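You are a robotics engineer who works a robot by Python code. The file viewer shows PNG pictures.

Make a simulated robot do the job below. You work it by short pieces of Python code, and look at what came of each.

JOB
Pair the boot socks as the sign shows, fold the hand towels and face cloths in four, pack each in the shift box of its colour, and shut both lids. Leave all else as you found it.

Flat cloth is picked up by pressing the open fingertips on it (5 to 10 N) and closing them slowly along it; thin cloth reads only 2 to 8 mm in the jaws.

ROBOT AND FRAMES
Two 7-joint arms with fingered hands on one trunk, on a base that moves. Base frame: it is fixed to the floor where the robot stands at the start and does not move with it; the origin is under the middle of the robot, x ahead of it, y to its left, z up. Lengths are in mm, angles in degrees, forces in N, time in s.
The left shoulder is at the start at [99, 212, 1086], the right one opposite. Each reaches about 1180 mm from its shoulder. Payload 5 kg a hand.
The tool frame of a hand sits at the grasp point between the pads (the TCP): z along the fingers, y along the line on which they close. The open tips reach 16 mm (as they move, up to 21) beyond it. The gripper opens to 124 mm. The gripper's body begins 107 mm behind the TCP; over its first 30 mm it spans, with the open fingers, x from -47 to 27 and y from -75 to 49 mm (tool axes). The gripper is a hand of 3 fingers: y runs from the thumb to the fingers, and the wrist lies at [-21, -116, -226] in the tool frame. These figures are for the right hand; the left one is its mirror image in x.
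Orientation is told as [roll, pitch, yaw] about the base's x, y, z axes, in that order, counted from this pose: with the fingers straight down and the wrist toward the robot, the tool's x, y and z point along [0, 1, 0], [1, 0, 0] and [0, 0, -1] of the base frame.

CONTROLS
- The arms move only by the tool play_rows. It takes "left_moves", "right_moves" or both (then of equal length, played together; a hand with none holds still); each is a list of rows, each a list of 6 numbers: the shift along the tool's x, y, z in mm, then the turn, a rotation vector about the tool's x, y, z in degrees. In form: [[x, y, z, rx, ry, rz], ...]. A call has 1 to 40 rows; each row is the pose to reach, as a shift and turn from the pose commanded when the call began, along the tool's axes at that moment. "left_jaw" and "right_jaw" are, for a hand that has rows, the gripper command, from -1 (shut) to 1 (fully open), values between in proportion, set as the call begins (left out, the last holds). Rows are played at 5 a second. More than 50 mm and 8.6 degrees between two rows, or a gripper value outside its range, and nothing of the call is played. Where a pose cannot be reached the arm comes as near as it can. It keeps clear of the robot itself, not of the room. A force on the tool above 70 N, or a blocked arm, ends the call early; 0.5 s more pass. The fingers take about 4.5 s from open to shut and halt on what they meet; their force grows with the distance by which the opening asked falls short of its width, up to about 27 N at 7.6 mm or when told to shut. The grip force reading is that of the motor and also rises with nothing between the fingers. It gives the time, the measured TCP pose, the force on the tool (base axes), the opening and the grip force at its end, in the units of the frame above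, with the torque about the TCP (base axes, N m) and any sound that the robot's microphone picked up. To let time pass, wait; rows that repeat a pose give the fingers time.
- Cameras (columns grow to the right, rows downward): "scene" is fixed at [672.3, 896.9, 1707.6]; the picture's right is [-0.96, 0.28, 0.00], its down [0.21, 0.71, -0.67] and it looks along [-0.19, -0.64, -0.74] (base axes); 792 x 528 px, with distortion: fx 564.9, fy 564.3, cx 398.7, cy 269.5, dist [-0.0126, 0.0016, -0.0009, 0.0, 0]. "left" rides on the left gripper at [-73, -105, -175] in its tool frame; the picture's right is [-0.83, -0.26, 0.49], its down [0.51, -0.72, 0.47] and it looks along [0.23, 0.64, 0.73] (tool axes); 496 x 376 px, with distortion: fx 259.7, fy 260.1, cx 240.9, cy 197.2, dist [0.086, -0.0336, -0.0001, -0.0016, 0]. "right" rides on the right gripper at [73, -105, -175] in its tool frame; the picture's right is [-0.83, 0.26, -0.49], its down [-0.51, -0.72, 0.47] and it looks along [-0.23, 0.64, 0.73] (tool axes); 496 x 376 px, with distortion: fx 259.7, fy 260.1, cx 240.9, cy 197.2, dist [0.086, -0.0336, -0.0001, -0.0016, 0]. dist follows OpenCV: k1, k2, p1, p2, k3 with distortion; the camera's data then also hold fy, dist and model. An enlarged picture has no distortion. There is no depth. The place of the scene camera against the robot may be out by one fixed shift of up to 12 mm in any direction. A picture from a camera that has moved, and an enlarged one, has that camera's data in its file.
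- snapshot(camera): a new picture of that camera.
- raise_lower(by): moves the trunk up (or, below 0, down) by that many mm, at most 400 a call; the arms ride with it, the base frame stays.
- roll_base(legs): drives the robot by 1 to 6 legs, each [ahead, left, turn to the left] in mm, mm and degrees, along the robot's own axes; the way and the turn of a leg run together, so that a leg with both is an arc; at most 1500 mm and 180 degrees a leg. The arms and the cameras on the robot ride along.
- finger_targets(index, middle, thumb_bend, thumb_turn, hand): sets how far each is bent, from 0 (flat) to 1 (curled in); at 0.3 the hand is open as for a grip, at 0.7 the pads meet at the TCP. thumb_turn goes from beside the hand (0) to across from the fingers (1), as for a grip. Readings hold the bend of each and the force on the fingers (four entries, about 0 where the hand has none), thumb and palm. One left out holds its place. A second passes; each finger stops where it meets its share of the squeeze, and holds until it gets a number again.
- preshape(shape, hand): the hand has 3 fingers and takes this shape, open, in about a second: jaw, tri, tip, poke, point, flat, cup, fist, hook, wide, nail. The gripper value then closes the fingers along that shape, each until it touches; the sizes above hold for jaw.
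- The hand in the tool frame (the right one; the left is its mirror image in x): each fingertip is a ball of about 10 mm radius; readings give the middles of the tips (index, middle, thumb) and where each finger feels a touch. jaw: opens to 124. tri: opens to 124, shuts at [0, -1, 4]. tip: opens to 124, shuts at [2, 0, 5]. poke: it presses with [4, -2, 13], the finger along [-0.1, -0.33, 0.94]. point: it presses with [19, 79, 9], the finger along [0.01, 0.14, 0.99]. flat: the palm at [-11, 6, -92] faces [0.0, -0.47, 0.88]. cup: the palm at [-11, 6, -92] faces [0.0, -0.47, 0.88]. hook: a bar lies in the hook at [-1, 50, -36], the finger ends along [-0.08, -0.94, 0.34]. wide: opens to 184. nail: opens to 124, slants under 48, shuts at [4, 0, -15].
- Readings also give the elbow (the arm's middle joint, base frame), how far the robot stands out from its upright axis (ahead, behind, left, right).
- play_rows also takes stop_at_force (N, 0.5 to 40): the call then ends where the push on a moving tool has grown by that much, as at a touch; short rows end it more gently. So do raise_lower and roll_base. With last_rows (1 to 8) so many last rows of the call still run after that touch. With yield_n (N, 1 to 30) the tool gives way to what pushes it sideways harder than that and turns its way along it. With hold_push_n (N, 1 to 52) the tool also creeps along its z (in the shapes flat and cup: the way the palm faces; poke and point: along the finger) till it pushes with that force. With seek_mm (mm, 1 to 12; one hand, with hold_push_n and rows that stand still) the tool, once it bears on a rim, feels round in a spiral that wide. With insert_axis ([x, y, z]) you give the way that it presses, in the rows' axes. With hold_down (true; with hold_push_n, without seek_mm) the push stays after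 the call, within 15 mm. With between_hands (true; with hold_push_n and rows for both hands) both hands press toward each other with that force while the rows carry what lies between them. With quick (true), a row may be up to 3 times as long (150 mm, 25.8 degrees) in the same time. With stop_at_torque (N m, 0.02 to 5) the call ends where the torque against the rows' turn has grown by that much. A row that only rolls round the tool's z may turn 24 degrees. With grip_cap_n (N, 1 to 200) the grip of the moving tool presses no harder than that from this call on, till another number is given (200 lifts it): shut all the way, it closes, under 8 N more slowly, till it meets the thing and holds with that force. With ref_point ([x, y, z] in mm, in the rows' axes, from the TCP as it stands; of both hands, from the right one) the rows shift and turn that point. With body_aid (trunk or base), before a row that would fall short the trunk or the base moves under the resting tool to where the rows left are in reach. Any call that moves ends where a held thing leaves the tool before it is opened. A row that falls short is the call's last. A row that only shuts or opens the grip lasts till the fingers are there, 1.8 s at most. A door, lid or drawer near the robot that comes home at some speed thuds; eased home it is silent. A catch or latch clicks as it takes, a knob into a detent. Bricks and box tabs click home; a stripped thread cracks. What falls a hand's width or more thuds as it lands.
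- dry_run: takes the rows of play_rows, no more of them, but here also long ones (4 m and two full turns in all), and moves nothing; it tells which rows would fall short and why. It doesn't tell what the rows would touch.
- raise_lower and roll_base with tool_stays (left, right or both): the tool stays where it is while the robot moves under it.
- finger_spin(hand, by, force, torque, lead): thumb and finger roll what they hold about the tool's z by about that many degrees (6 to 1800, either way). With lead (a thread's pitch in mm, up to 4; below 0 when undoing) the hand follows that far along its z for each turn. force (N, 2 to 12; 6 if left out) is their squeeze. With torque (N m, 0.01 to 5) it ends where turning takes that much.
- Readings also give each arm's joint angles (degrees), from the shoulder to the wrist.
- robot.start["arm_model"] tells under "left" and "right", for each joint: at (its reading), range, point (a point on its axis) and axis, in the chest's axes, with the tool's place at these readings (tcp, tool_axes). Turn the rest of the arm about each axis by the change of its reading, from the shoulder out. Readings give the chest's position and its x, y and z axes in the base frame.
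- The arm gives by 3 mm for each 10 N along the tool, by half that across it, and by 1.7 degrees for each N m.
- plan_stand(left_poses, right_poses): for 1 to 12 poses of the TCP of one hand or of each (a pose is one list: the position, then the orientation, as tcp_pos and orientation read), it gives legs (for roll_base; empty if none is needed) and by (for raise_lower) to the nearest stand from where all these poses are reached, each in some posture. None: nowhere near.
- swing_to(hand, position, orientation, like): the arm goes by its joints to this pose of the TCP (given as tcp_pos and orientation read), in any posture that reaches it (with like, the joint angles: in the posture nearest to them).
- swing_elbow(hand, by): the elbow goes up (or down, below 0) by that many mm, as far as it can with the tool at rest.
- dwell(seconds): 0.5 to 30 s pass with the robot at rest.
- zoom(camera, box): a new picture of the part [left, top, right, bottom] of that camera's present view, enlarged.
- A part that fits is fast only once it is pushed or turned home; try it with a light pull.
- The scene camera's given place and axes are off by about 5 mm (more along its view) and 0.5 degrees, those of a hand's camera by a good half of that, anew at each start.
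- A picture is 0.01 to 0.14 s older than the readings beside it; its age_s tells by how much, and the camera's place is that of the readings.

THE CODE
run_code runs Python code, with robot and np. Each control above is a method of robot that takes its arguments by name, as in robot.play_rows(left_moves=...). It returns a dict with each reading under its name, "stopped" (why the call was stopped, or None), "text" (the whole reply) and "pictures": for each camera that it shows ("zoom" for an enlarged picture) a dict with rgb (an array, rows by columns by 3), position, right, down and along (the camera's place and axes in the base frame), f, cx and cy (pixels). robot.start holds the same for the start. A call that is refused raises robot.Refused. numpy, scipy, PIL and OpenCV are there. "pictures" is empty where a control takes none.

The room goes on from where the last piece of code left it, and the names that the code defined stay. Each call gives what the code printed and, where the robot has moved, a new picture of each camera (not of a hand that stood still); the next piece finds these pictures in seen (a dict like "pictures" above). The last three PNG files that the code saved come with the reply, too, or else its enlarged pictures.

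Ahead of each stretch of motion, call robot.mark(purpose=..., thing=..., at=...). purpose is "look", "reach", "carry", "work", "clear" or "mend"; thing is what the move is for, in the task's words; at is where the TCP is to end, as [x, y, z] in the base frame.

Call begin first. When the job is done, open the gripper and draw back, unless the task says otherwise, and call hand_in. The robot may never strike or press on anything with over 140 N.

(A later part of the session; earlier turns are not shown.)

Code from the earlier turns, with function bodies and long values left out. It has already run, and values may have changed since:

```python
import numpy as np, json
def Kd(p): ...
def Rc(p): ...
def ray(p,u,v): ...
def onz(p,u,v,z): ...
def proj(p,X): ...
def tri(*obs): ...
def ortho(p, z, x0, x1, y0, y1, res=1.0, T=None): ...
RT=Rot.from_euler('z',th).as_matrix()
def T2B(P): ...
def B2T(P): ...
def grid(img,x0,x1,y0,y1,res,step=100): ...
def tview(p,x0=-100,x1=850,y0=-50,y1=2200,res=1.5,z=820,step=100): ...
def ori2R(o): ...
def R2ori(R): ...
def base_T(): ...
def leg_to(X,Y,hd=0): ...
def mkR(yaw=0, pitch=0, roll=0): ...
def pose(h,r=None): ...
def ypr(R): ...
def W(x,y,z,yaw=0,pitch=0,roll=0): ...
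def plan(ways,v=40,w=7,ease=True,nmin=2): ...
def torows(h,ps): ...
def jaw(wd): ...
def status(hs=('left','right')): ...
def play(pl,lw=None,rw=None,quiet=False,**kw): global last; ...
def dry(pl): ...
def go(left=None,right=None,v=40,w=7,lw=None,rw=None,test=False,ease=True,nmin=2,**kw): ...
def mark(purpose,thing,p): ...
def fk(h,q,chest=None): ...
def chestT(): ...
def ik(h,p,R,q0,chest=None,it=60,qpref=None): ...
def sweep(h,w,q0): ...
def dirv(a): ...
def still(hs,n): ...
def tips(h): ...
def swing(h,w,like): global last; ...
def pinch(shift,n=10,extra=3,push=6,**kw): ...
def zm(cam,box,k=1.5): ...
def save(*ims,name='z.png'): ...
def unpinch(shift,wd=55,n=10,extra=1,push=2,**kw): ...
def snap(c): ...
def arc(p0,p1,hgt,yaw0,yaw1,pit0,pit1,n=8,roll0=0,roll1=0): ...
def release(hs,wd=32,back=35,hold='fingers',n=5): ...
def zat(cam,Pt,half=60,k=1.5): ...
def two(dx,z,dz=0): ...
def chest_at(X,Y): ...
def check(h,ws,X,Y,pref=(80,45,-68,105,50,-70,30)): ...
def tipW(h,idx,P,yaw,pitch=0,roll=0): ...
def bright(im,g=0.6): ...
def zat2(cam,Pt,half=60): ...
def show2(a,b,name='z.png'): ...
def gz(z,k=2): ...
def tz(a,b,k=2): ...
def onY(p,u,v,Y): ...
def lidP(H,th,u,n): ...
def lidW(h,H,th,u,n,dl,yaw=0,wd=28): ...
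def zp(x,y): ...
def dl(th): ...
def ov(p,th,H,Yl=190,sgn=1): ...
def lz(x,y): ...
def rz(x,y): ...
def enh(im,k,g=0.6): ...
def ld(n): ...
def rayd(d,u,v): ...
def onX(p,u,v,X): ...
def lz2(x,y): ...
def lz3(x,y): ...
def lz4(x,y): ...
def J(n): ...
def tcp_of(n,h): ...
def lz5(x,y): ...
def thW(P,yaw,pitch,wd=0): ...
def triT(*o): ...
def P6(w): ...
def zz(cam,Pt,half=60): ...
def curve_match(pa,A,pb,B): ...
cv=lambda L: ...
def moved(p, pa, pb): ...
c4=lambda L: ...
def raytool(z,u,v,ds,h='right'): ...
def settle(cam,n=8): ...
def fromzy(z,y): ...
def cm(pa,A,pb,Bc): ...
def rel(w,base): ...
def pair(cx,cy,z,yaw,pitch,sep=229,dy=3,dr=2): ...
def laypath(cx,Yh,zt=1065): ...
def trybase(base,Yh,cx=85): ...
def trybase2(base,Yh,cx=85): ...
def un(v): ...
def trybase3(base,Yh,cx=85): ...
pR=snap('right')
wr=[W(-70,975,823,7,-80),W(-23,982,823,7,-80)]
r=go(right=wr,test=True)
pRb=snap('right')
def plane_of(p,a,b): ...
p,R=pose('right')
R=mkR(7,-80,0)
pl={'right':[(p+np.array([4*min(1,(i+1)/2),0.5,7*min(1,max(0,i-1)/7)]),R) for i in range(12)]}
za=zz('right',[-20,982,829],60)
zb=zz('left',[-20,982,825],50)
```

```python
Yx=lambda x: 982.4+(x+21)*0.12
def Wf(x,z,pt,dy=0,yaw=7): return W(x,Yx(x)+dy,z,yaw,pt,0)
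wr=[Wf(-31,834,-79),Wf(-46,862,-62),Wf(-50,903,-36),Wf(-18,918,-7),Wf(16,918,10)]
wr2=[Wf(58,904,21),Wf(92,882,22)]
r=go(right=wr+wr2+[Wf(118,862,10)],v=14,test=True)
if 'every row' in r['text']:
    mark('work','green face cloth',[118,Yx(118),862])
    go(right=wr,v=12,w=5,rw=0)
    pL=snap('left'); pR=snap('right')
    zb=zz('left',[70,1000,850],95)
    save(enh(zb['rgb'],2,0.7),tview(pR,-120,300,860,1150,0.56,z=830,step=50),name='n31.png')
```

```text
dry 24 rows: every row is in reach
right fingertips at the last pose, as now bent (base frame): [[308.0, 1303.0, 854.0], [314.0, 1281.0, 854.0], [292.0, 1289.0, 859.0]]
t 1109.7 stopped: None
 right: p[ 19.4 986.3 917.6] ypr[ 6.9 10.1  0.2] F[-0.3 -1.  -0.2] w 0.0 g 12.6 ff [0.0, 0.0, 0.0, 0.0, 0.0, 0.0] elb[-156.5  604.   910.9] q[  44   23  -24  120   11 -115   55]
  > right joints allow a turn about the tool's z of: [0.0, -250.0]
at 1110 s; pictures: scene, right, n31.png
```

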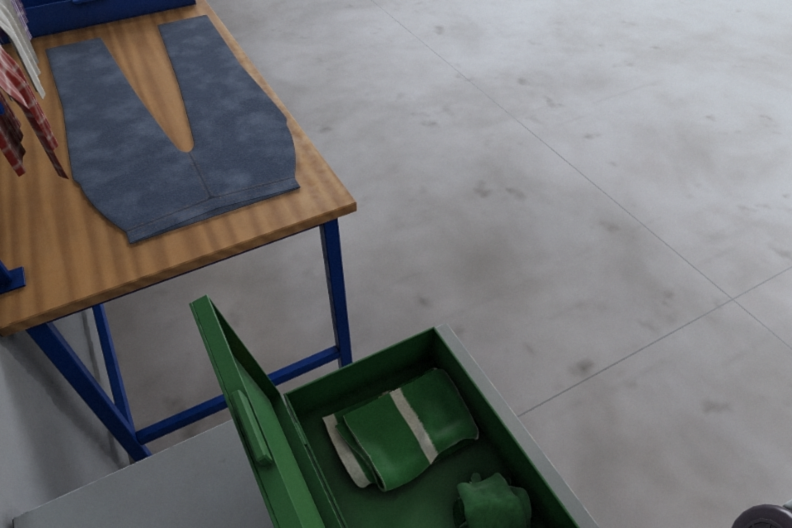

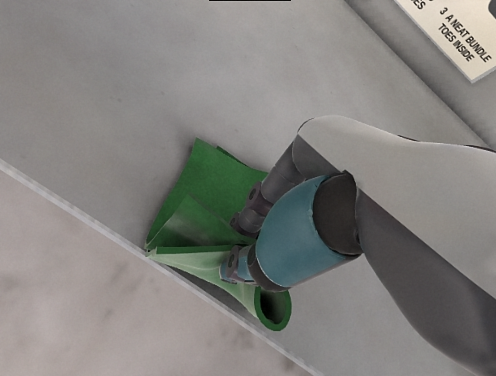

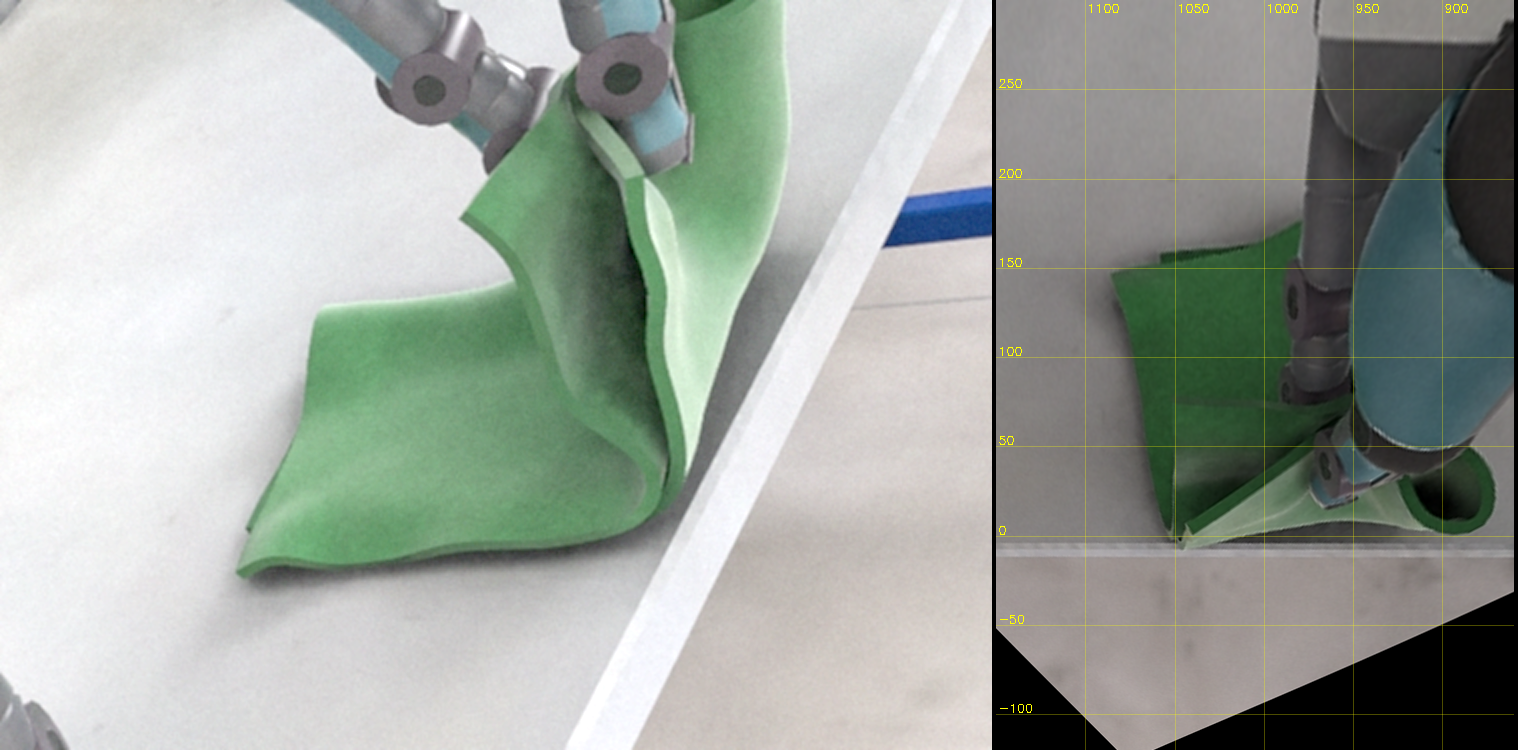

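```python
for nm,uv,z in [('far crease corner',(317,315),838),('far top corner',(240,573),830),('far low corner',(248,528),824),('hem spine',(672,500),835),('crease base',(740,300),835),('crease base2',(770,230),850)]:
    print(nm,B2T(onz(zb,uv[0]/2,uv[1]/2,z)).round(0))
print('inner corner',triT((zb,231,108),(pR,188,196)),'outer corner',triT((zb,317,88),(pR,156,250)))
last=robot.swing_elbow(hand='right',by=300); status(['right'])
for pt in (25,40,50):
    r=go(right=[Wf(60,915,pt*0.7),Wf(100,895,pt),Wf(128,866,pt)],v=14,test=True)
```

```text
far crease corner [186. 945. 838.]
far top corner [ 147. 1076.  830.]
far low corner [ 165. 1049.  824.]
hem spine [   1. 1042.  835.]
crease base [ 13. 956. 835.]
crease base2 [  6. 943. 850.]
inner corner (array([  20.1, 1050.2,  943.1]), [1.5, 1.5]) outer corner (array([ -22.3, 1045.6,  943.7]), [1.0, 1.0])
t 1113.0 stopped: None
 right: p[ 19.2 986.3 917. ] ypr[ 7.1 10.1 -0.1] F[-0.3 -1.  -0.4] w 0.0 g 11.6 ff [0.0, 0.1, 0.1, 0.1, 0.0, 0.1] elb[  29.4  522.9 1199.9] q[ 91  51 -87 120  47 -90  99]
dry 11 rows: every row is in reach
right fingertips at the last pose, as now bent (base frame): [[311.0, 1305.0, 860.0], [317.0, 1282.0, 861.0], [296.0, 1291.0, 867.0]]
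dry 11 rows: every row is in reach
right fingertips at the last pose, as now bent (base frame): [[309.0, 1304.0, 860.0], [315.0, 1283.0, 861.0], [297.0, 1291.0, 871.0]]
dry 12 rows: every row is in reach
right fingertips at the last pose, as now bent (base frame): [[307.0, 1304.0, 860.0], [314.0, 1283.0, 861.0], [298.0, 1292.0, 874.0]]
at 1113 s; pictures: scene
```

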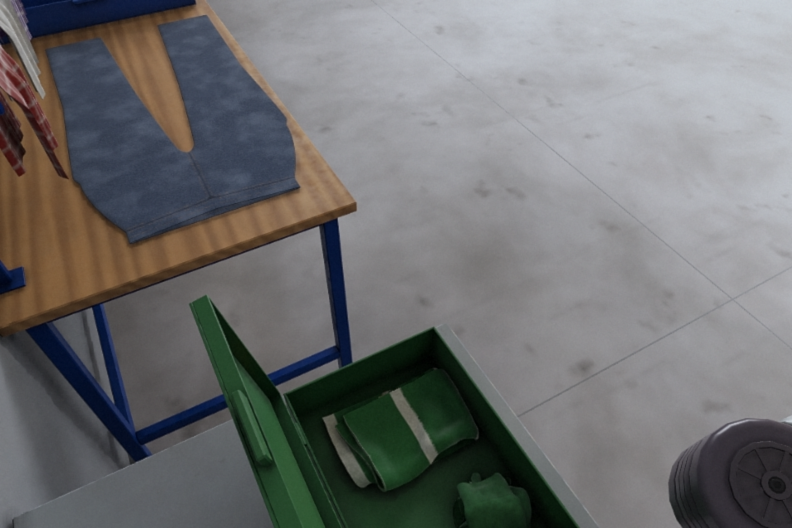

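```python
wr=[W(58,993,915,8,27),W(95,1000,898,10,41),W(114,1005,882,11,46)]
r=go(right=wr,v=12,w=5,test=True)
if 'every row' in r['text']:
    go(right=wr,v=10,w=5,rw=0)
    pL=snap('left'); pR=snap('right')
    zb=zz('left',[90,1000,845],80)
    save(enh(zb['rgb'],2,0.7),tview(pR,-60,260,880,1150,0.45,z=832,step=50),name='n32.png')
```

```text
dry 11 rows: every row is in reach
right fingertips at the last pose, as now bent (base frame): [[292.0, 1306.0, 876.0], [301.0, 1285.0, 877.0], [283.0, 1292.0, 889.0]]
t 1116.5 stopped: None
 right: p[ 113.5 1005.4  882.1] ypr[10.6 45.5  0. ] F[-0.9 -1.7 -1.3] w 0.0 g 12.4 ff [0.1, 0.0, 0.0, 0.0, 0.1, 0.0] elb[  36.1  590.1 1185. ] q[ 91  42 -81  80  84 -87  62]
  > right joints allow a turn about the tool's z of: [90.0, -130.0]
at 1117 s; pictures: scene, right, n32.png
```

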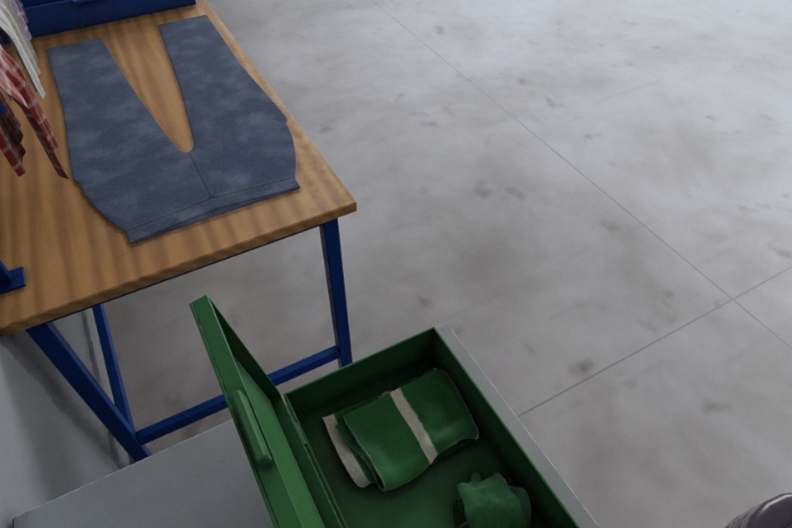

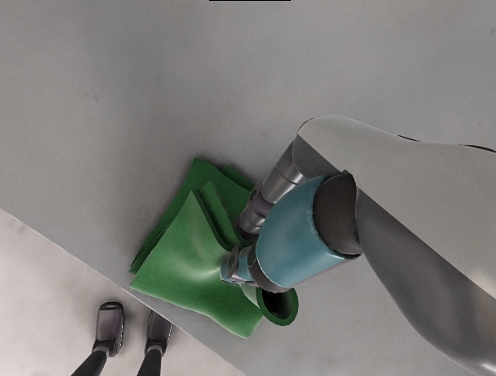

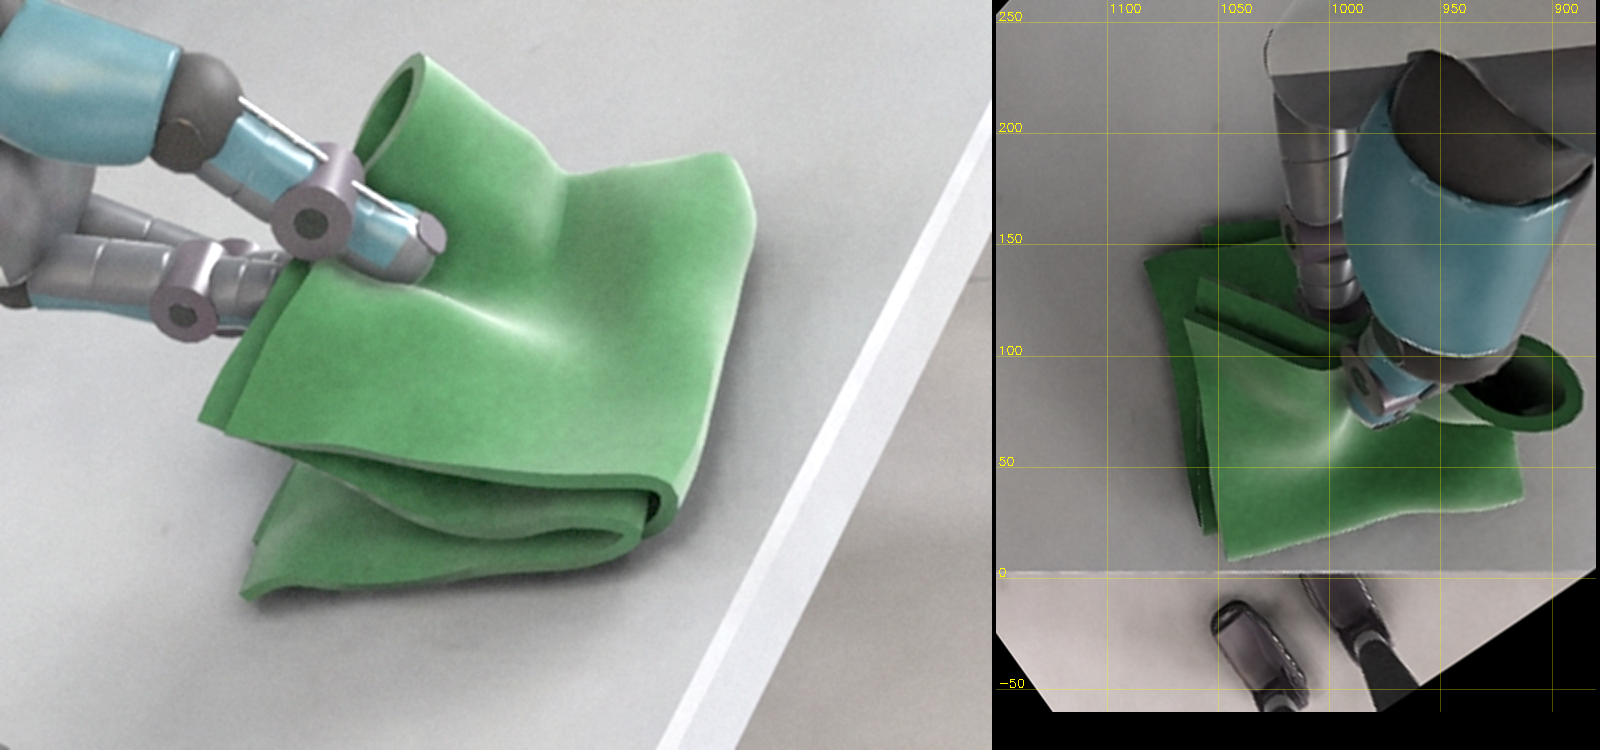

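```python
print('outer',triT((zb,113,216),(pR,190,192)),'inner',triT((zb,99,209),(pR,208,182)),'tube',triT((zb,210,27),(pR,283,324)))
print('spine hem',triT((zb,338,248),(pR,131,284)),'spine crease',triT((zb,364,78),(pR,248,337)))
print('far top',triT((zb,121,298),(pR,194,158)),'far low',triT((zb,127,272),(pR,222,163)))
wr=[W(130,1010,873,11,48),W(141,1013,866,11,50)]
r=go(right=wr,v=8,w=4,test=True)
if 'every row' in r['text']:
    go(right=wr,v=7,w=4,rw=0)
    pL=snap('left'); pR=snap('right')
    zb=zz('left',[100,1000,845],80)
    save(enh(zb['rgb'],2,0.7),tview(pR,-60,260,880,1150,0.45,z=838,step=50),name='n33.png')
```

```text
outer (array([ 123. , 1069.8,  889.7]), [0.1, 0.1]) inner (array([ 137. , 1064.8,  890.1]), [0.5, 0.5]) tube (array([101. , 963.8, 924.5]), [0.6, 0.6])
spine hem (array([  17. , 1047.7,  843.5]), [0.5, 0.5]) spine crease (array([ 48.2, 929.7, 856.2]), [0.3, 0.3])
far top (array([ 141.2, 1083. ,  836.4]), [0.3, 0.3]) far low (array([ 154.7, 1059.9,  832.6]), [1.4, 1.4])
dry 6 rows: every row is in reach
right fingertips at the last pose, as now bent (base frame): [[317.0, 1319.0, 860.0], [326.0, 1297.0, 861.0], [308.0, 1305.0, 875.0]]
t 1118.5 stopped: None
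 right: p[ 141.6 1012.5  866.1] ypr[11.1 50.   0.1] F[-0.9 -1.3 -0.9] w 0.0 g 12.3 ff [0.1, 0.0, 0.0, 0.1, 0.0, 0.0] elb[  34.7  626.1 1178. ] q[ 91  38 -82  69  88 -88  54]
  > right joints allow a turn about the tool's z of: [70.0, -100.0]
at 1119 s; pictures: scene, right, n33.png
```

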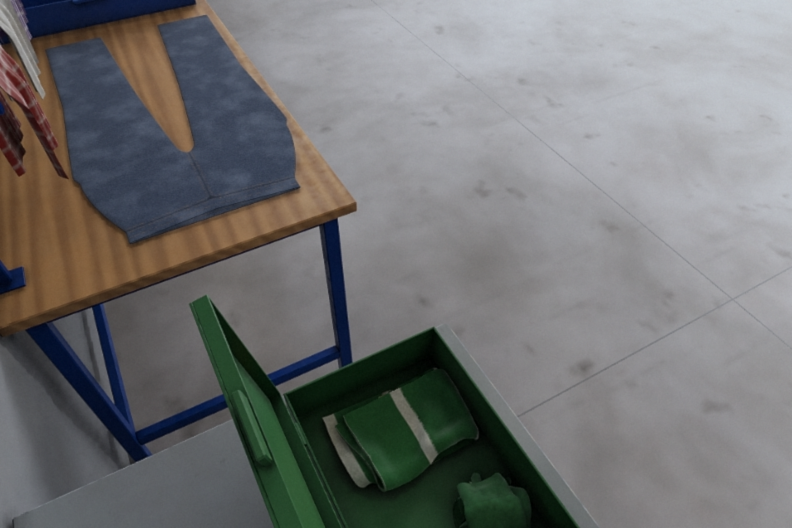

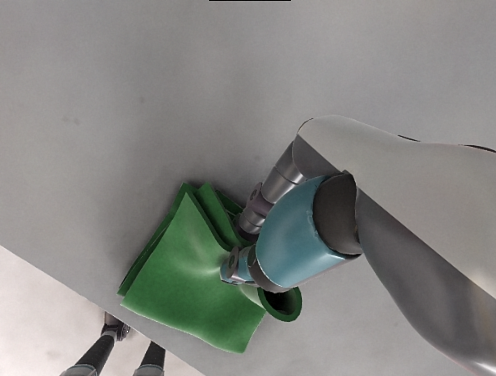

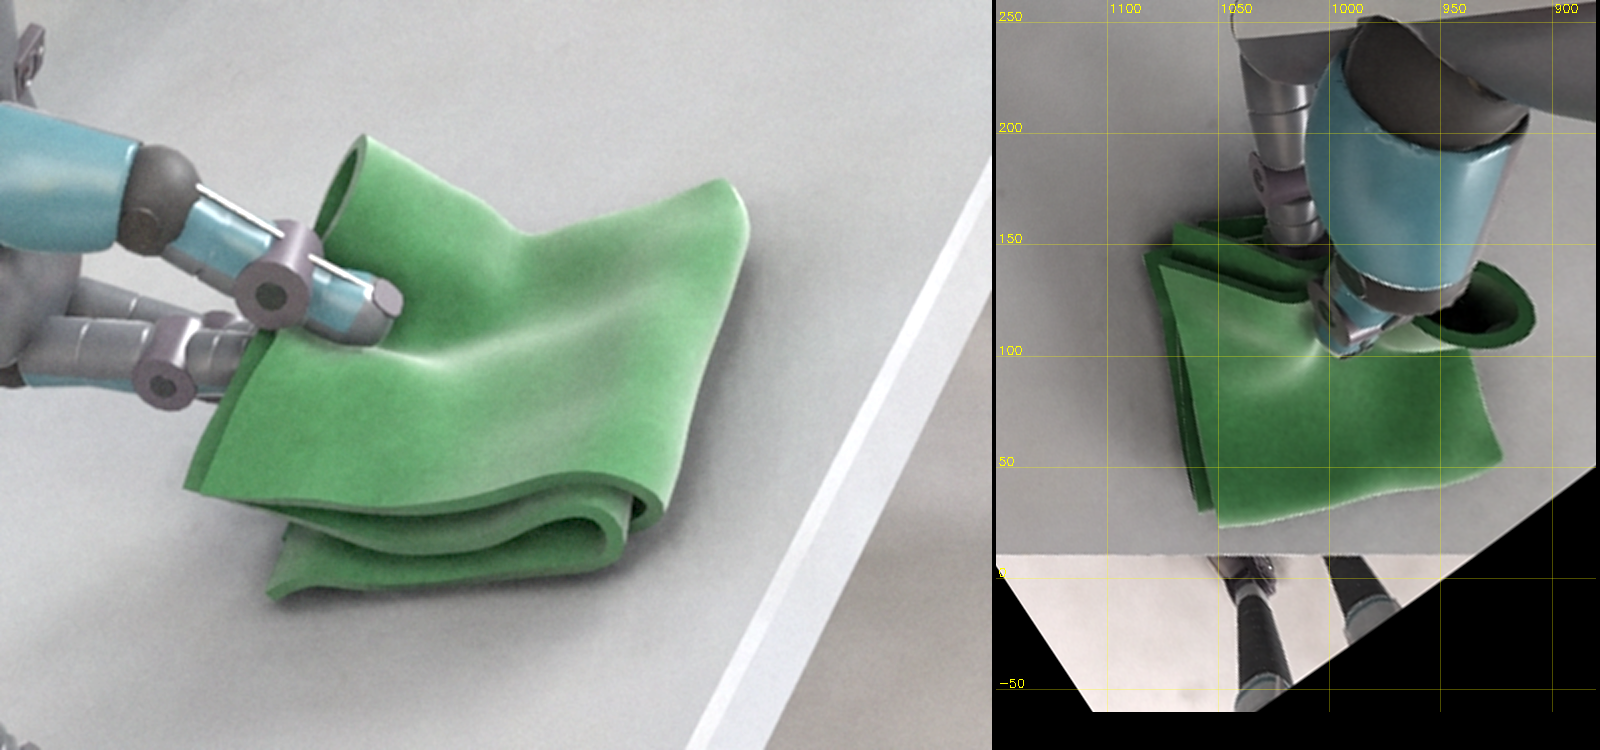

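```python
print('outer',triT((zb,100,246),(pR,188,192)),'inner',triT((zb,92,243),(pR,207,182)))
p,R=pose('right'); d=-R[:,1]*15; ax=np.array([np.cos(np.radians(11)),np.sin(np.radians(11)),0])
rows=[(p+d*(i+1)/6+ax*0.8*(i+1),R) for i in range(6)]
q=rows[-1][0]
rows+=[(q+ax*a+np.array([0,0,b]),mkR(11,pt,0)) for a,b,pt in ((6,0,50),(14,0,49),(24,1,47),(34,4,44),(44,12,40),(50,28,34),(50,48,28),(46,62,24))]
pl={'right':rows}; r=dry(pl)
mark('clear','green face cloth',rows[-1][0])
play(pl,rw=30)
pL=snap('left'); pR=snap('right')
zb=zz('left',[100,1000,845],80)
save(enh(zb['rgb'],2,0.7),tview(pR,-60,260,880,1150,0.45,z=840,step=50),name='n34.png')
```

```text
outer (array([ 149.8, 1078. ,  873.4]), [0.8, 0.8]) inner (array([ 163.7, 1072.2,  869.3]), [1.2, 1.2])
dry 14 rows: every row is in reach
right fingertips at the last pose, as now bent (base frame): [[358.0, 1336.0, 933.0], [366.0, 1314.0, 934.0], [344.0, 1321.0, 941.0]]
t 1121.9 stopped: None
 right: p[ 181.5 1021.3  939.4] ypr[11.2 24.2 -0.1] F[-0.4 -0.8 -0.9] w 30.4 g 0.0 ff [0.0, 0.0, 0.0, 0.1, 0.1, 0.1] elb[  43.3  576.3 1225.9] q[ 97  45 -84  87  69 -82  68]
  > right joints allow a turn about the tool's z of: [110.0, -140.0]
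at 1122 s; pictures: scene, right, n34.png
```

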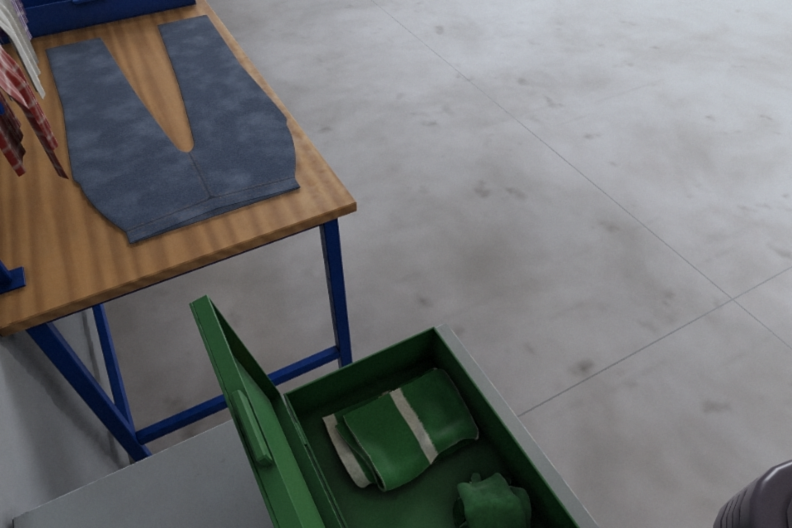

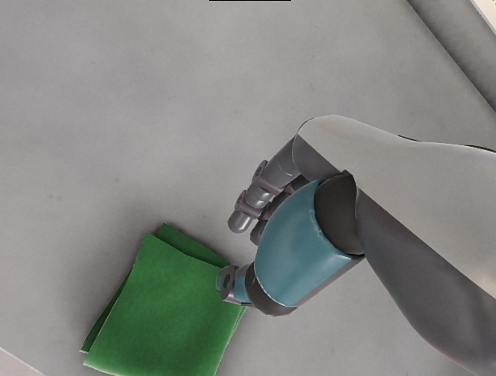

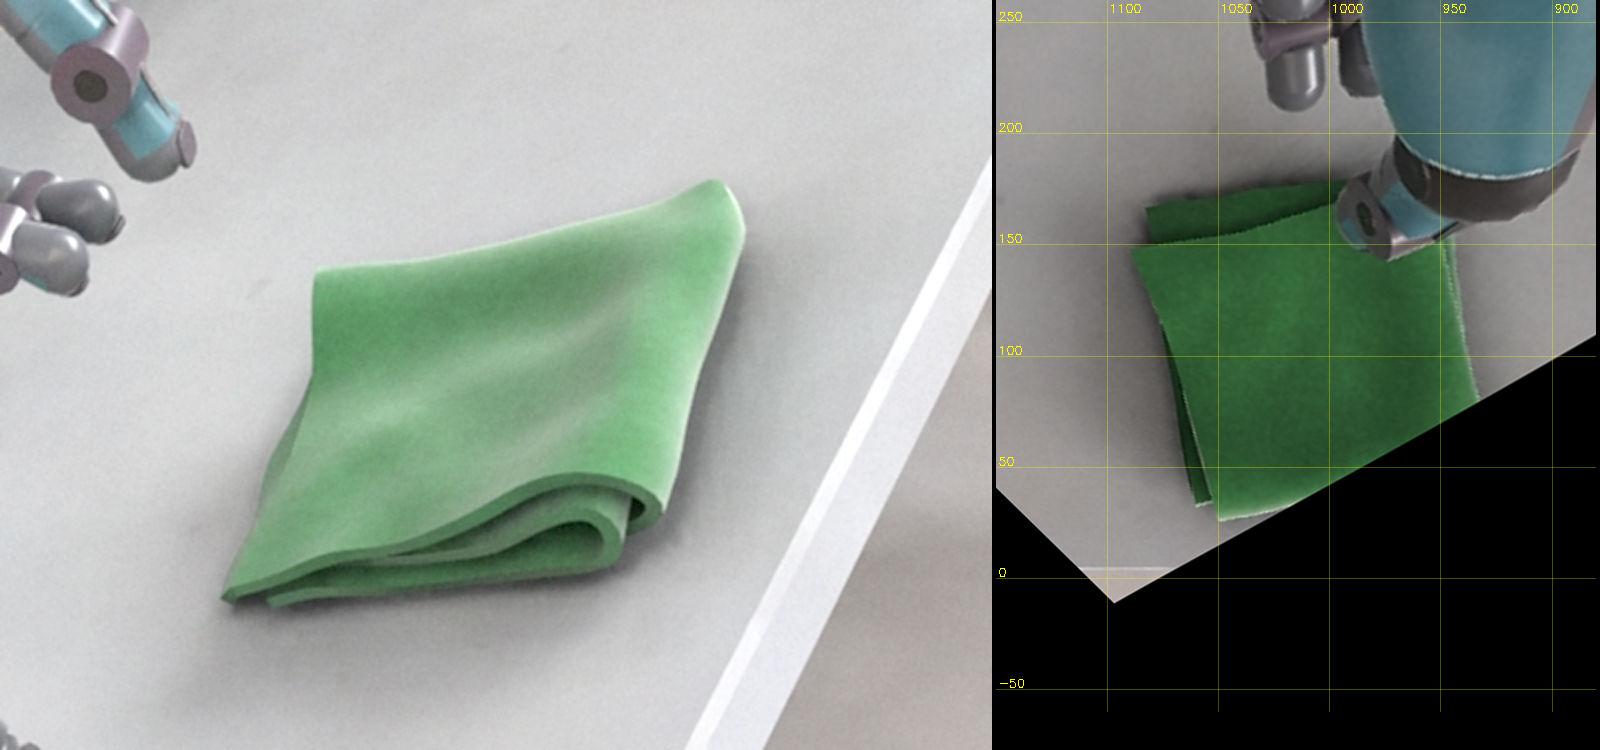

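```python
mark('work','green face cloth',[34,1000,848])
wr=[W(135,1010,895,13,8),W(118,1006,866,13,0)]
r=go(right=wr+[W(118,1006,845,13,0),W(34,1000,845,0,0),W(20,1000,920,0,-20),W(-100,1000,880,0,-65),W(-110,1000,830,0,-80),W(-25,1000,830,0,-80)],test=True)
if 'every row' in r['text']:
    go(right=wr,v=22,quiet=True)
    go(right=[W(118,1006,842,13,0)],v=4,ease=False,stop_at_force=2.0)
    pL=snap('left'); zb=zz('left',[100,1000,845],80)
    save(enh(zb['rgb'],2,0.7),name='n35.png')
```

```text
dry 22 rows: every row is in reach
right fingertips at the last pose, as now bent (base frame): [[169.0, 1275.0, 854.0], [175.0, 1250.0, 854.0], [161.0, 1264.0, 804.0]]
t 1125.2 stopped: stopped in row 6 (right hand): the force on the tool changed by as much as was asked; the commanded pose now lies on the row's line, as far along as the tool got
 right: p[ 118.6 1006.2  852.3] ypr[12.9  0.1  0. ] F[ 0.4 -0.1  2.1] w 30.7 g 0.0 ff [0.1, 0.1, 0.0, 0.0, 0.0, 0.0] elb[  26.7  529.7 1183.1] q[ 89  50 -92 108  33 -76  92]
  > right joints allow a turn about the tool's z of: [100.0, -240.0]
  > stopped in row 6 (right hand): the force on the tool changed by as much as was asked; the commanded pose now lies on the row's line, as far along as the tool got
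at 1125 s; pictures: scene, right, n35.png
```

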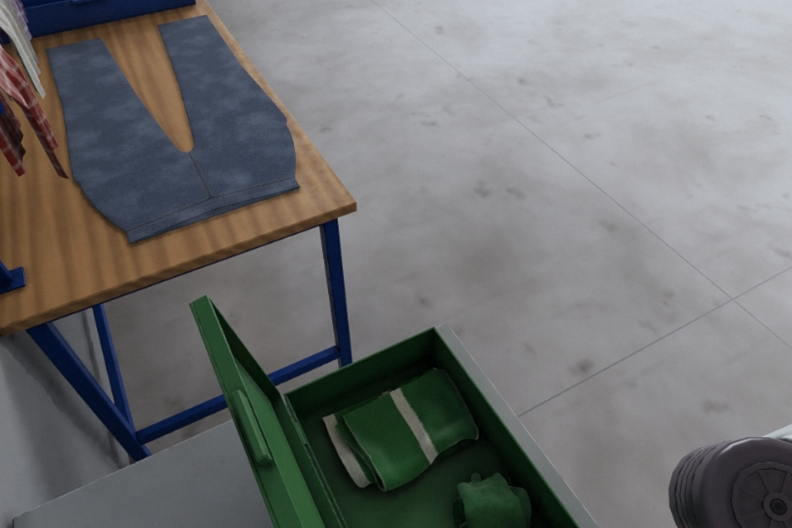

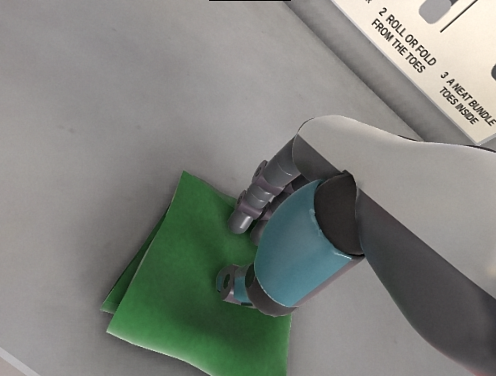

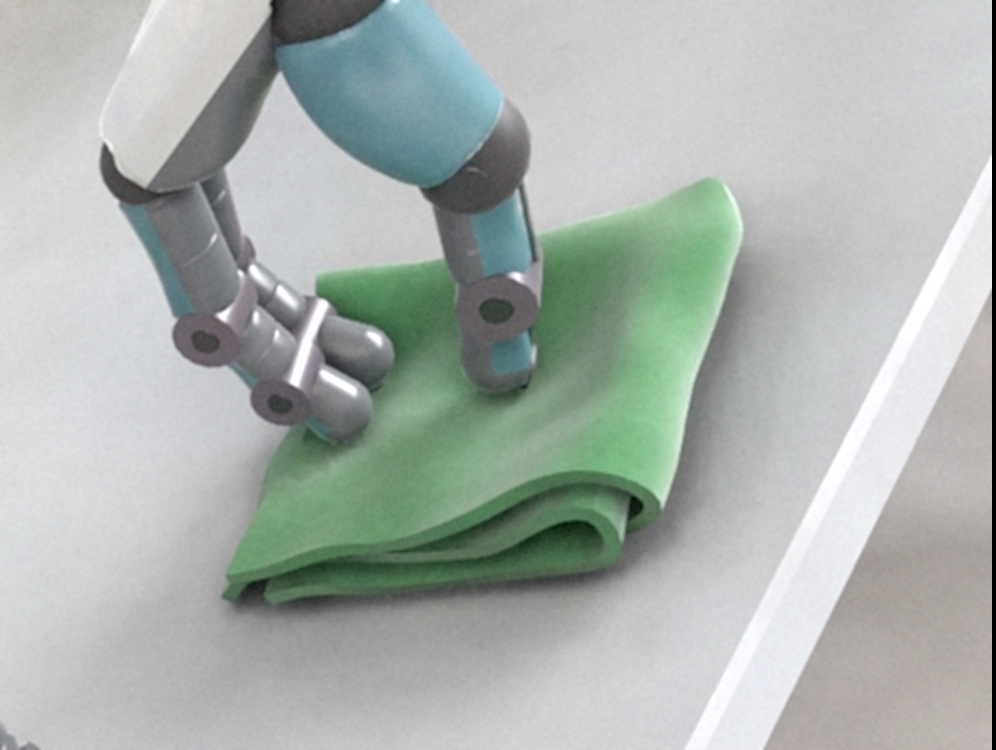

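```python
go(right=[W(94,1004,852,9,0)],v=6,w=2,hold_push_n=2.5)
pL=snap('left'); zb2=zz('left',[100,1000,845],80)
save(enh(zb['rgb'],2,0.7),enh(zb2['rgb'],2,0.7),name='n36.png')
```

```text
t 1126.9 stopped: None
 right: p[  93.7 1004.4  852. ] ypr[ 8.9 -0.1  0.1] F[ 1.4 -0.3  2.3] w 31.0 g 0.0 ff [0.0, 0.1, 0.0, 0.0, 0.0, 0.0] elb[  24.7  534.3 1174. ] q[ 88  49 -91 111  32 -82  98]
  > right joints allow a turn about the tool's z of: [90.0, -250.0]
at 1127 s; pictures: scene, right, n36.png
```

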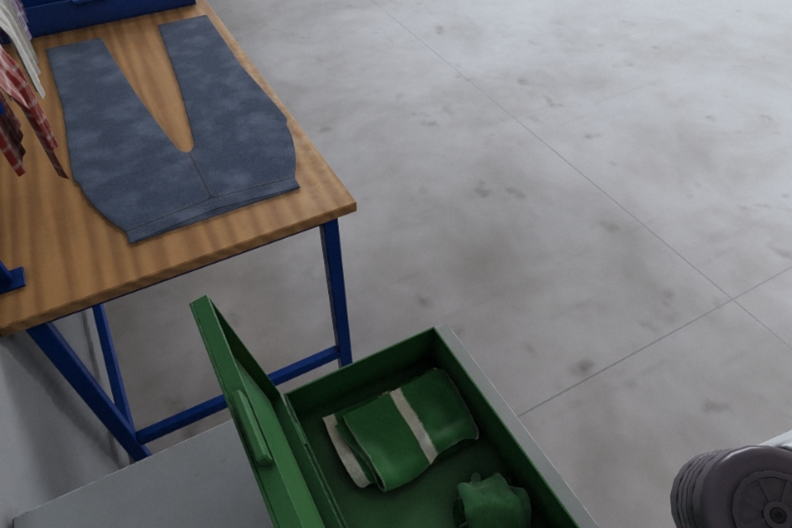

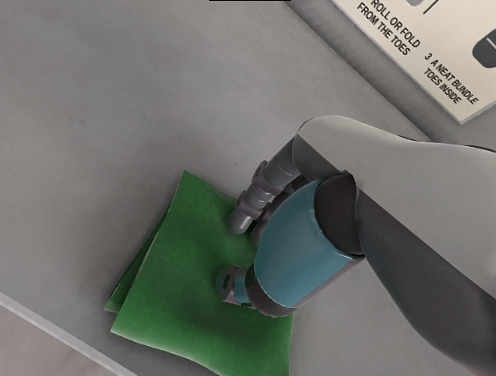

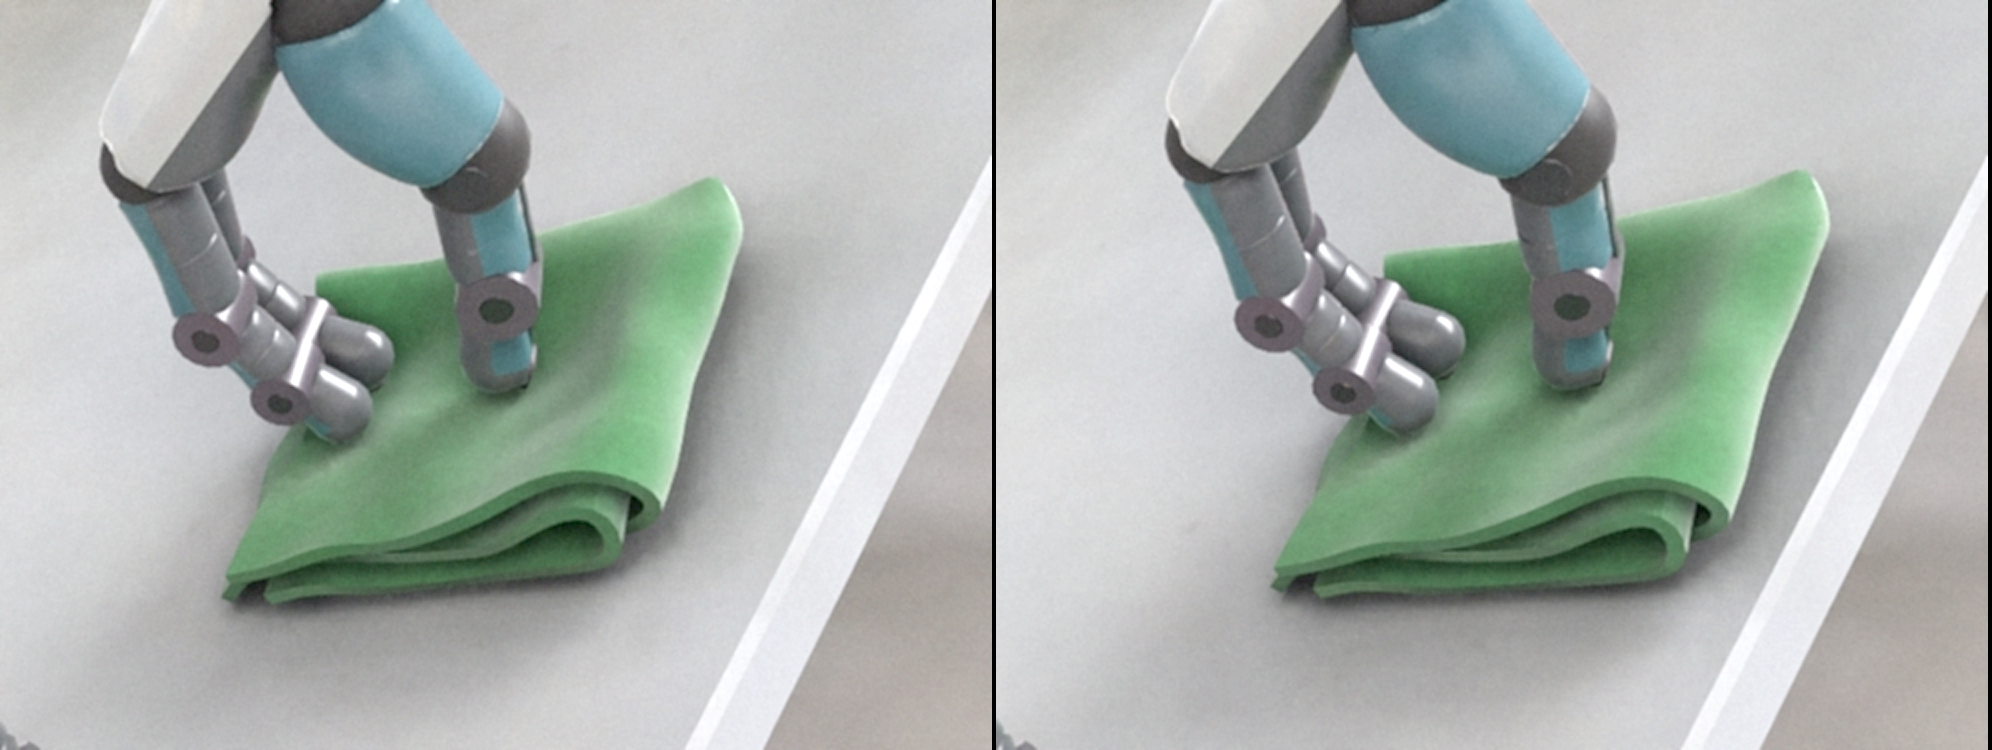

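```python
go(right=[W(35,1000,852,0,0)],v=8,w=2,hold_push_n=2.5)
pL=snap('left'); pR=snap('right'); zb=zz('left',[20,1000,840],80)
save(enh(zb['rgb'],2,0.7),tview(pR,-100,220,880,1150,0.45,z=842,step=50),name='n37.png')
```

```text
t 1129.2 stopped: None
 right: p[ 35.  999.9 852.2] ypr[0.4 0.  0.1] F[ 1.1 -0.   2.1] w 25.4 g 1.2 ff [0.0, 0.1, 0.1, 0.1, 0.0, 0.1] elb[  21.6  552.4 1152.1] q[ 85  46 -90 117  31 -94 109]
  > right joints allow a turn about the tool's z of: [70.0, -270.0]
at 1129 s; pictures: scene, right, n37.png
```

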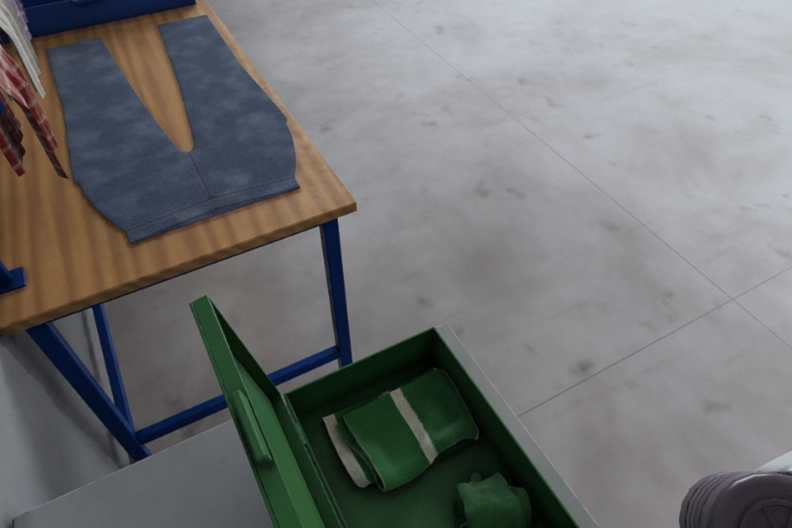

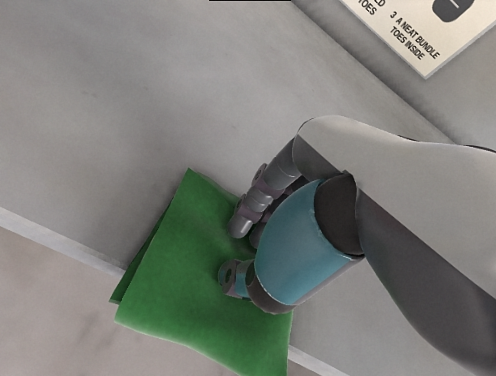

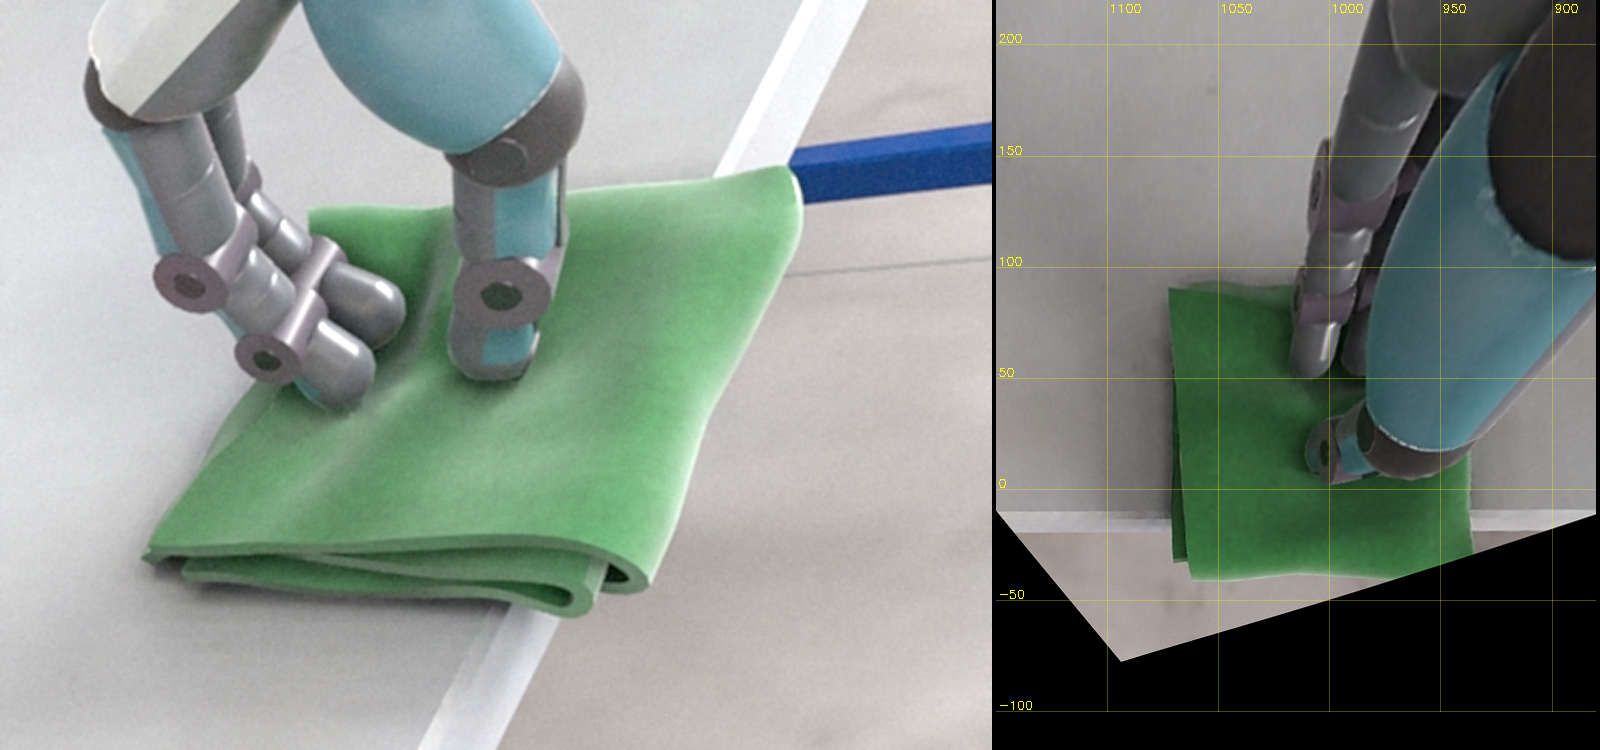

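```python
go(right=[W(27,1000,852,0,0)],v=6,w=2,hold_push_n=2.5,quiet=True)
wr=[W(25,1000,874,0,-2),W(10,1000,902,0,-14),W(-70,1000,895,0,-50),W(-105,1000,830,0,-78)]
r=go(right=wr+[W(-26,1000,828,0,-78)],test=True)
if 'every row' in r['text']:
    mark('reach','green face cloth',[-25,1000,828])
    go(right=wr[:1],v=12,quiet=True)
    go(right=wr[1:],v=28,rw=66)
    pL=snap('left'); pR=snap('right')
    za=zz('right',[-40,1000,825],75); zb=zz('left',[0,1000,830],70)
    save(enh(za['rgb'],2,0.7),enh(zb['rgb'],2,0.7),name='n38.png')
```

```text
dry 15 rows: every row is in reach
right fingertips at the last pose, as now bent (base frame): [[168.0, 1273.0, 846.0], [174.0, 1250.0, 847.0], [159.0, 1263.0, 806.0]]
t 1137.8 stopped: None
 right: p[-105.6  999.8  830.3] ypr[ -1.4 -78.2   1.5] F[0.1 0.9 0.1] w 63.7 g 0.0 ff [0.0, 0.1, 0.0, 0.0, 0.1, 0.0] elb[-347.5  541.8  841. ] q[  20   17  -56   99 -106  -93   95]
  > right joints allow a turn about the tool's z of: [90.0, -180.0]
at 1138 s; pictures: scene, right, n38.png
```

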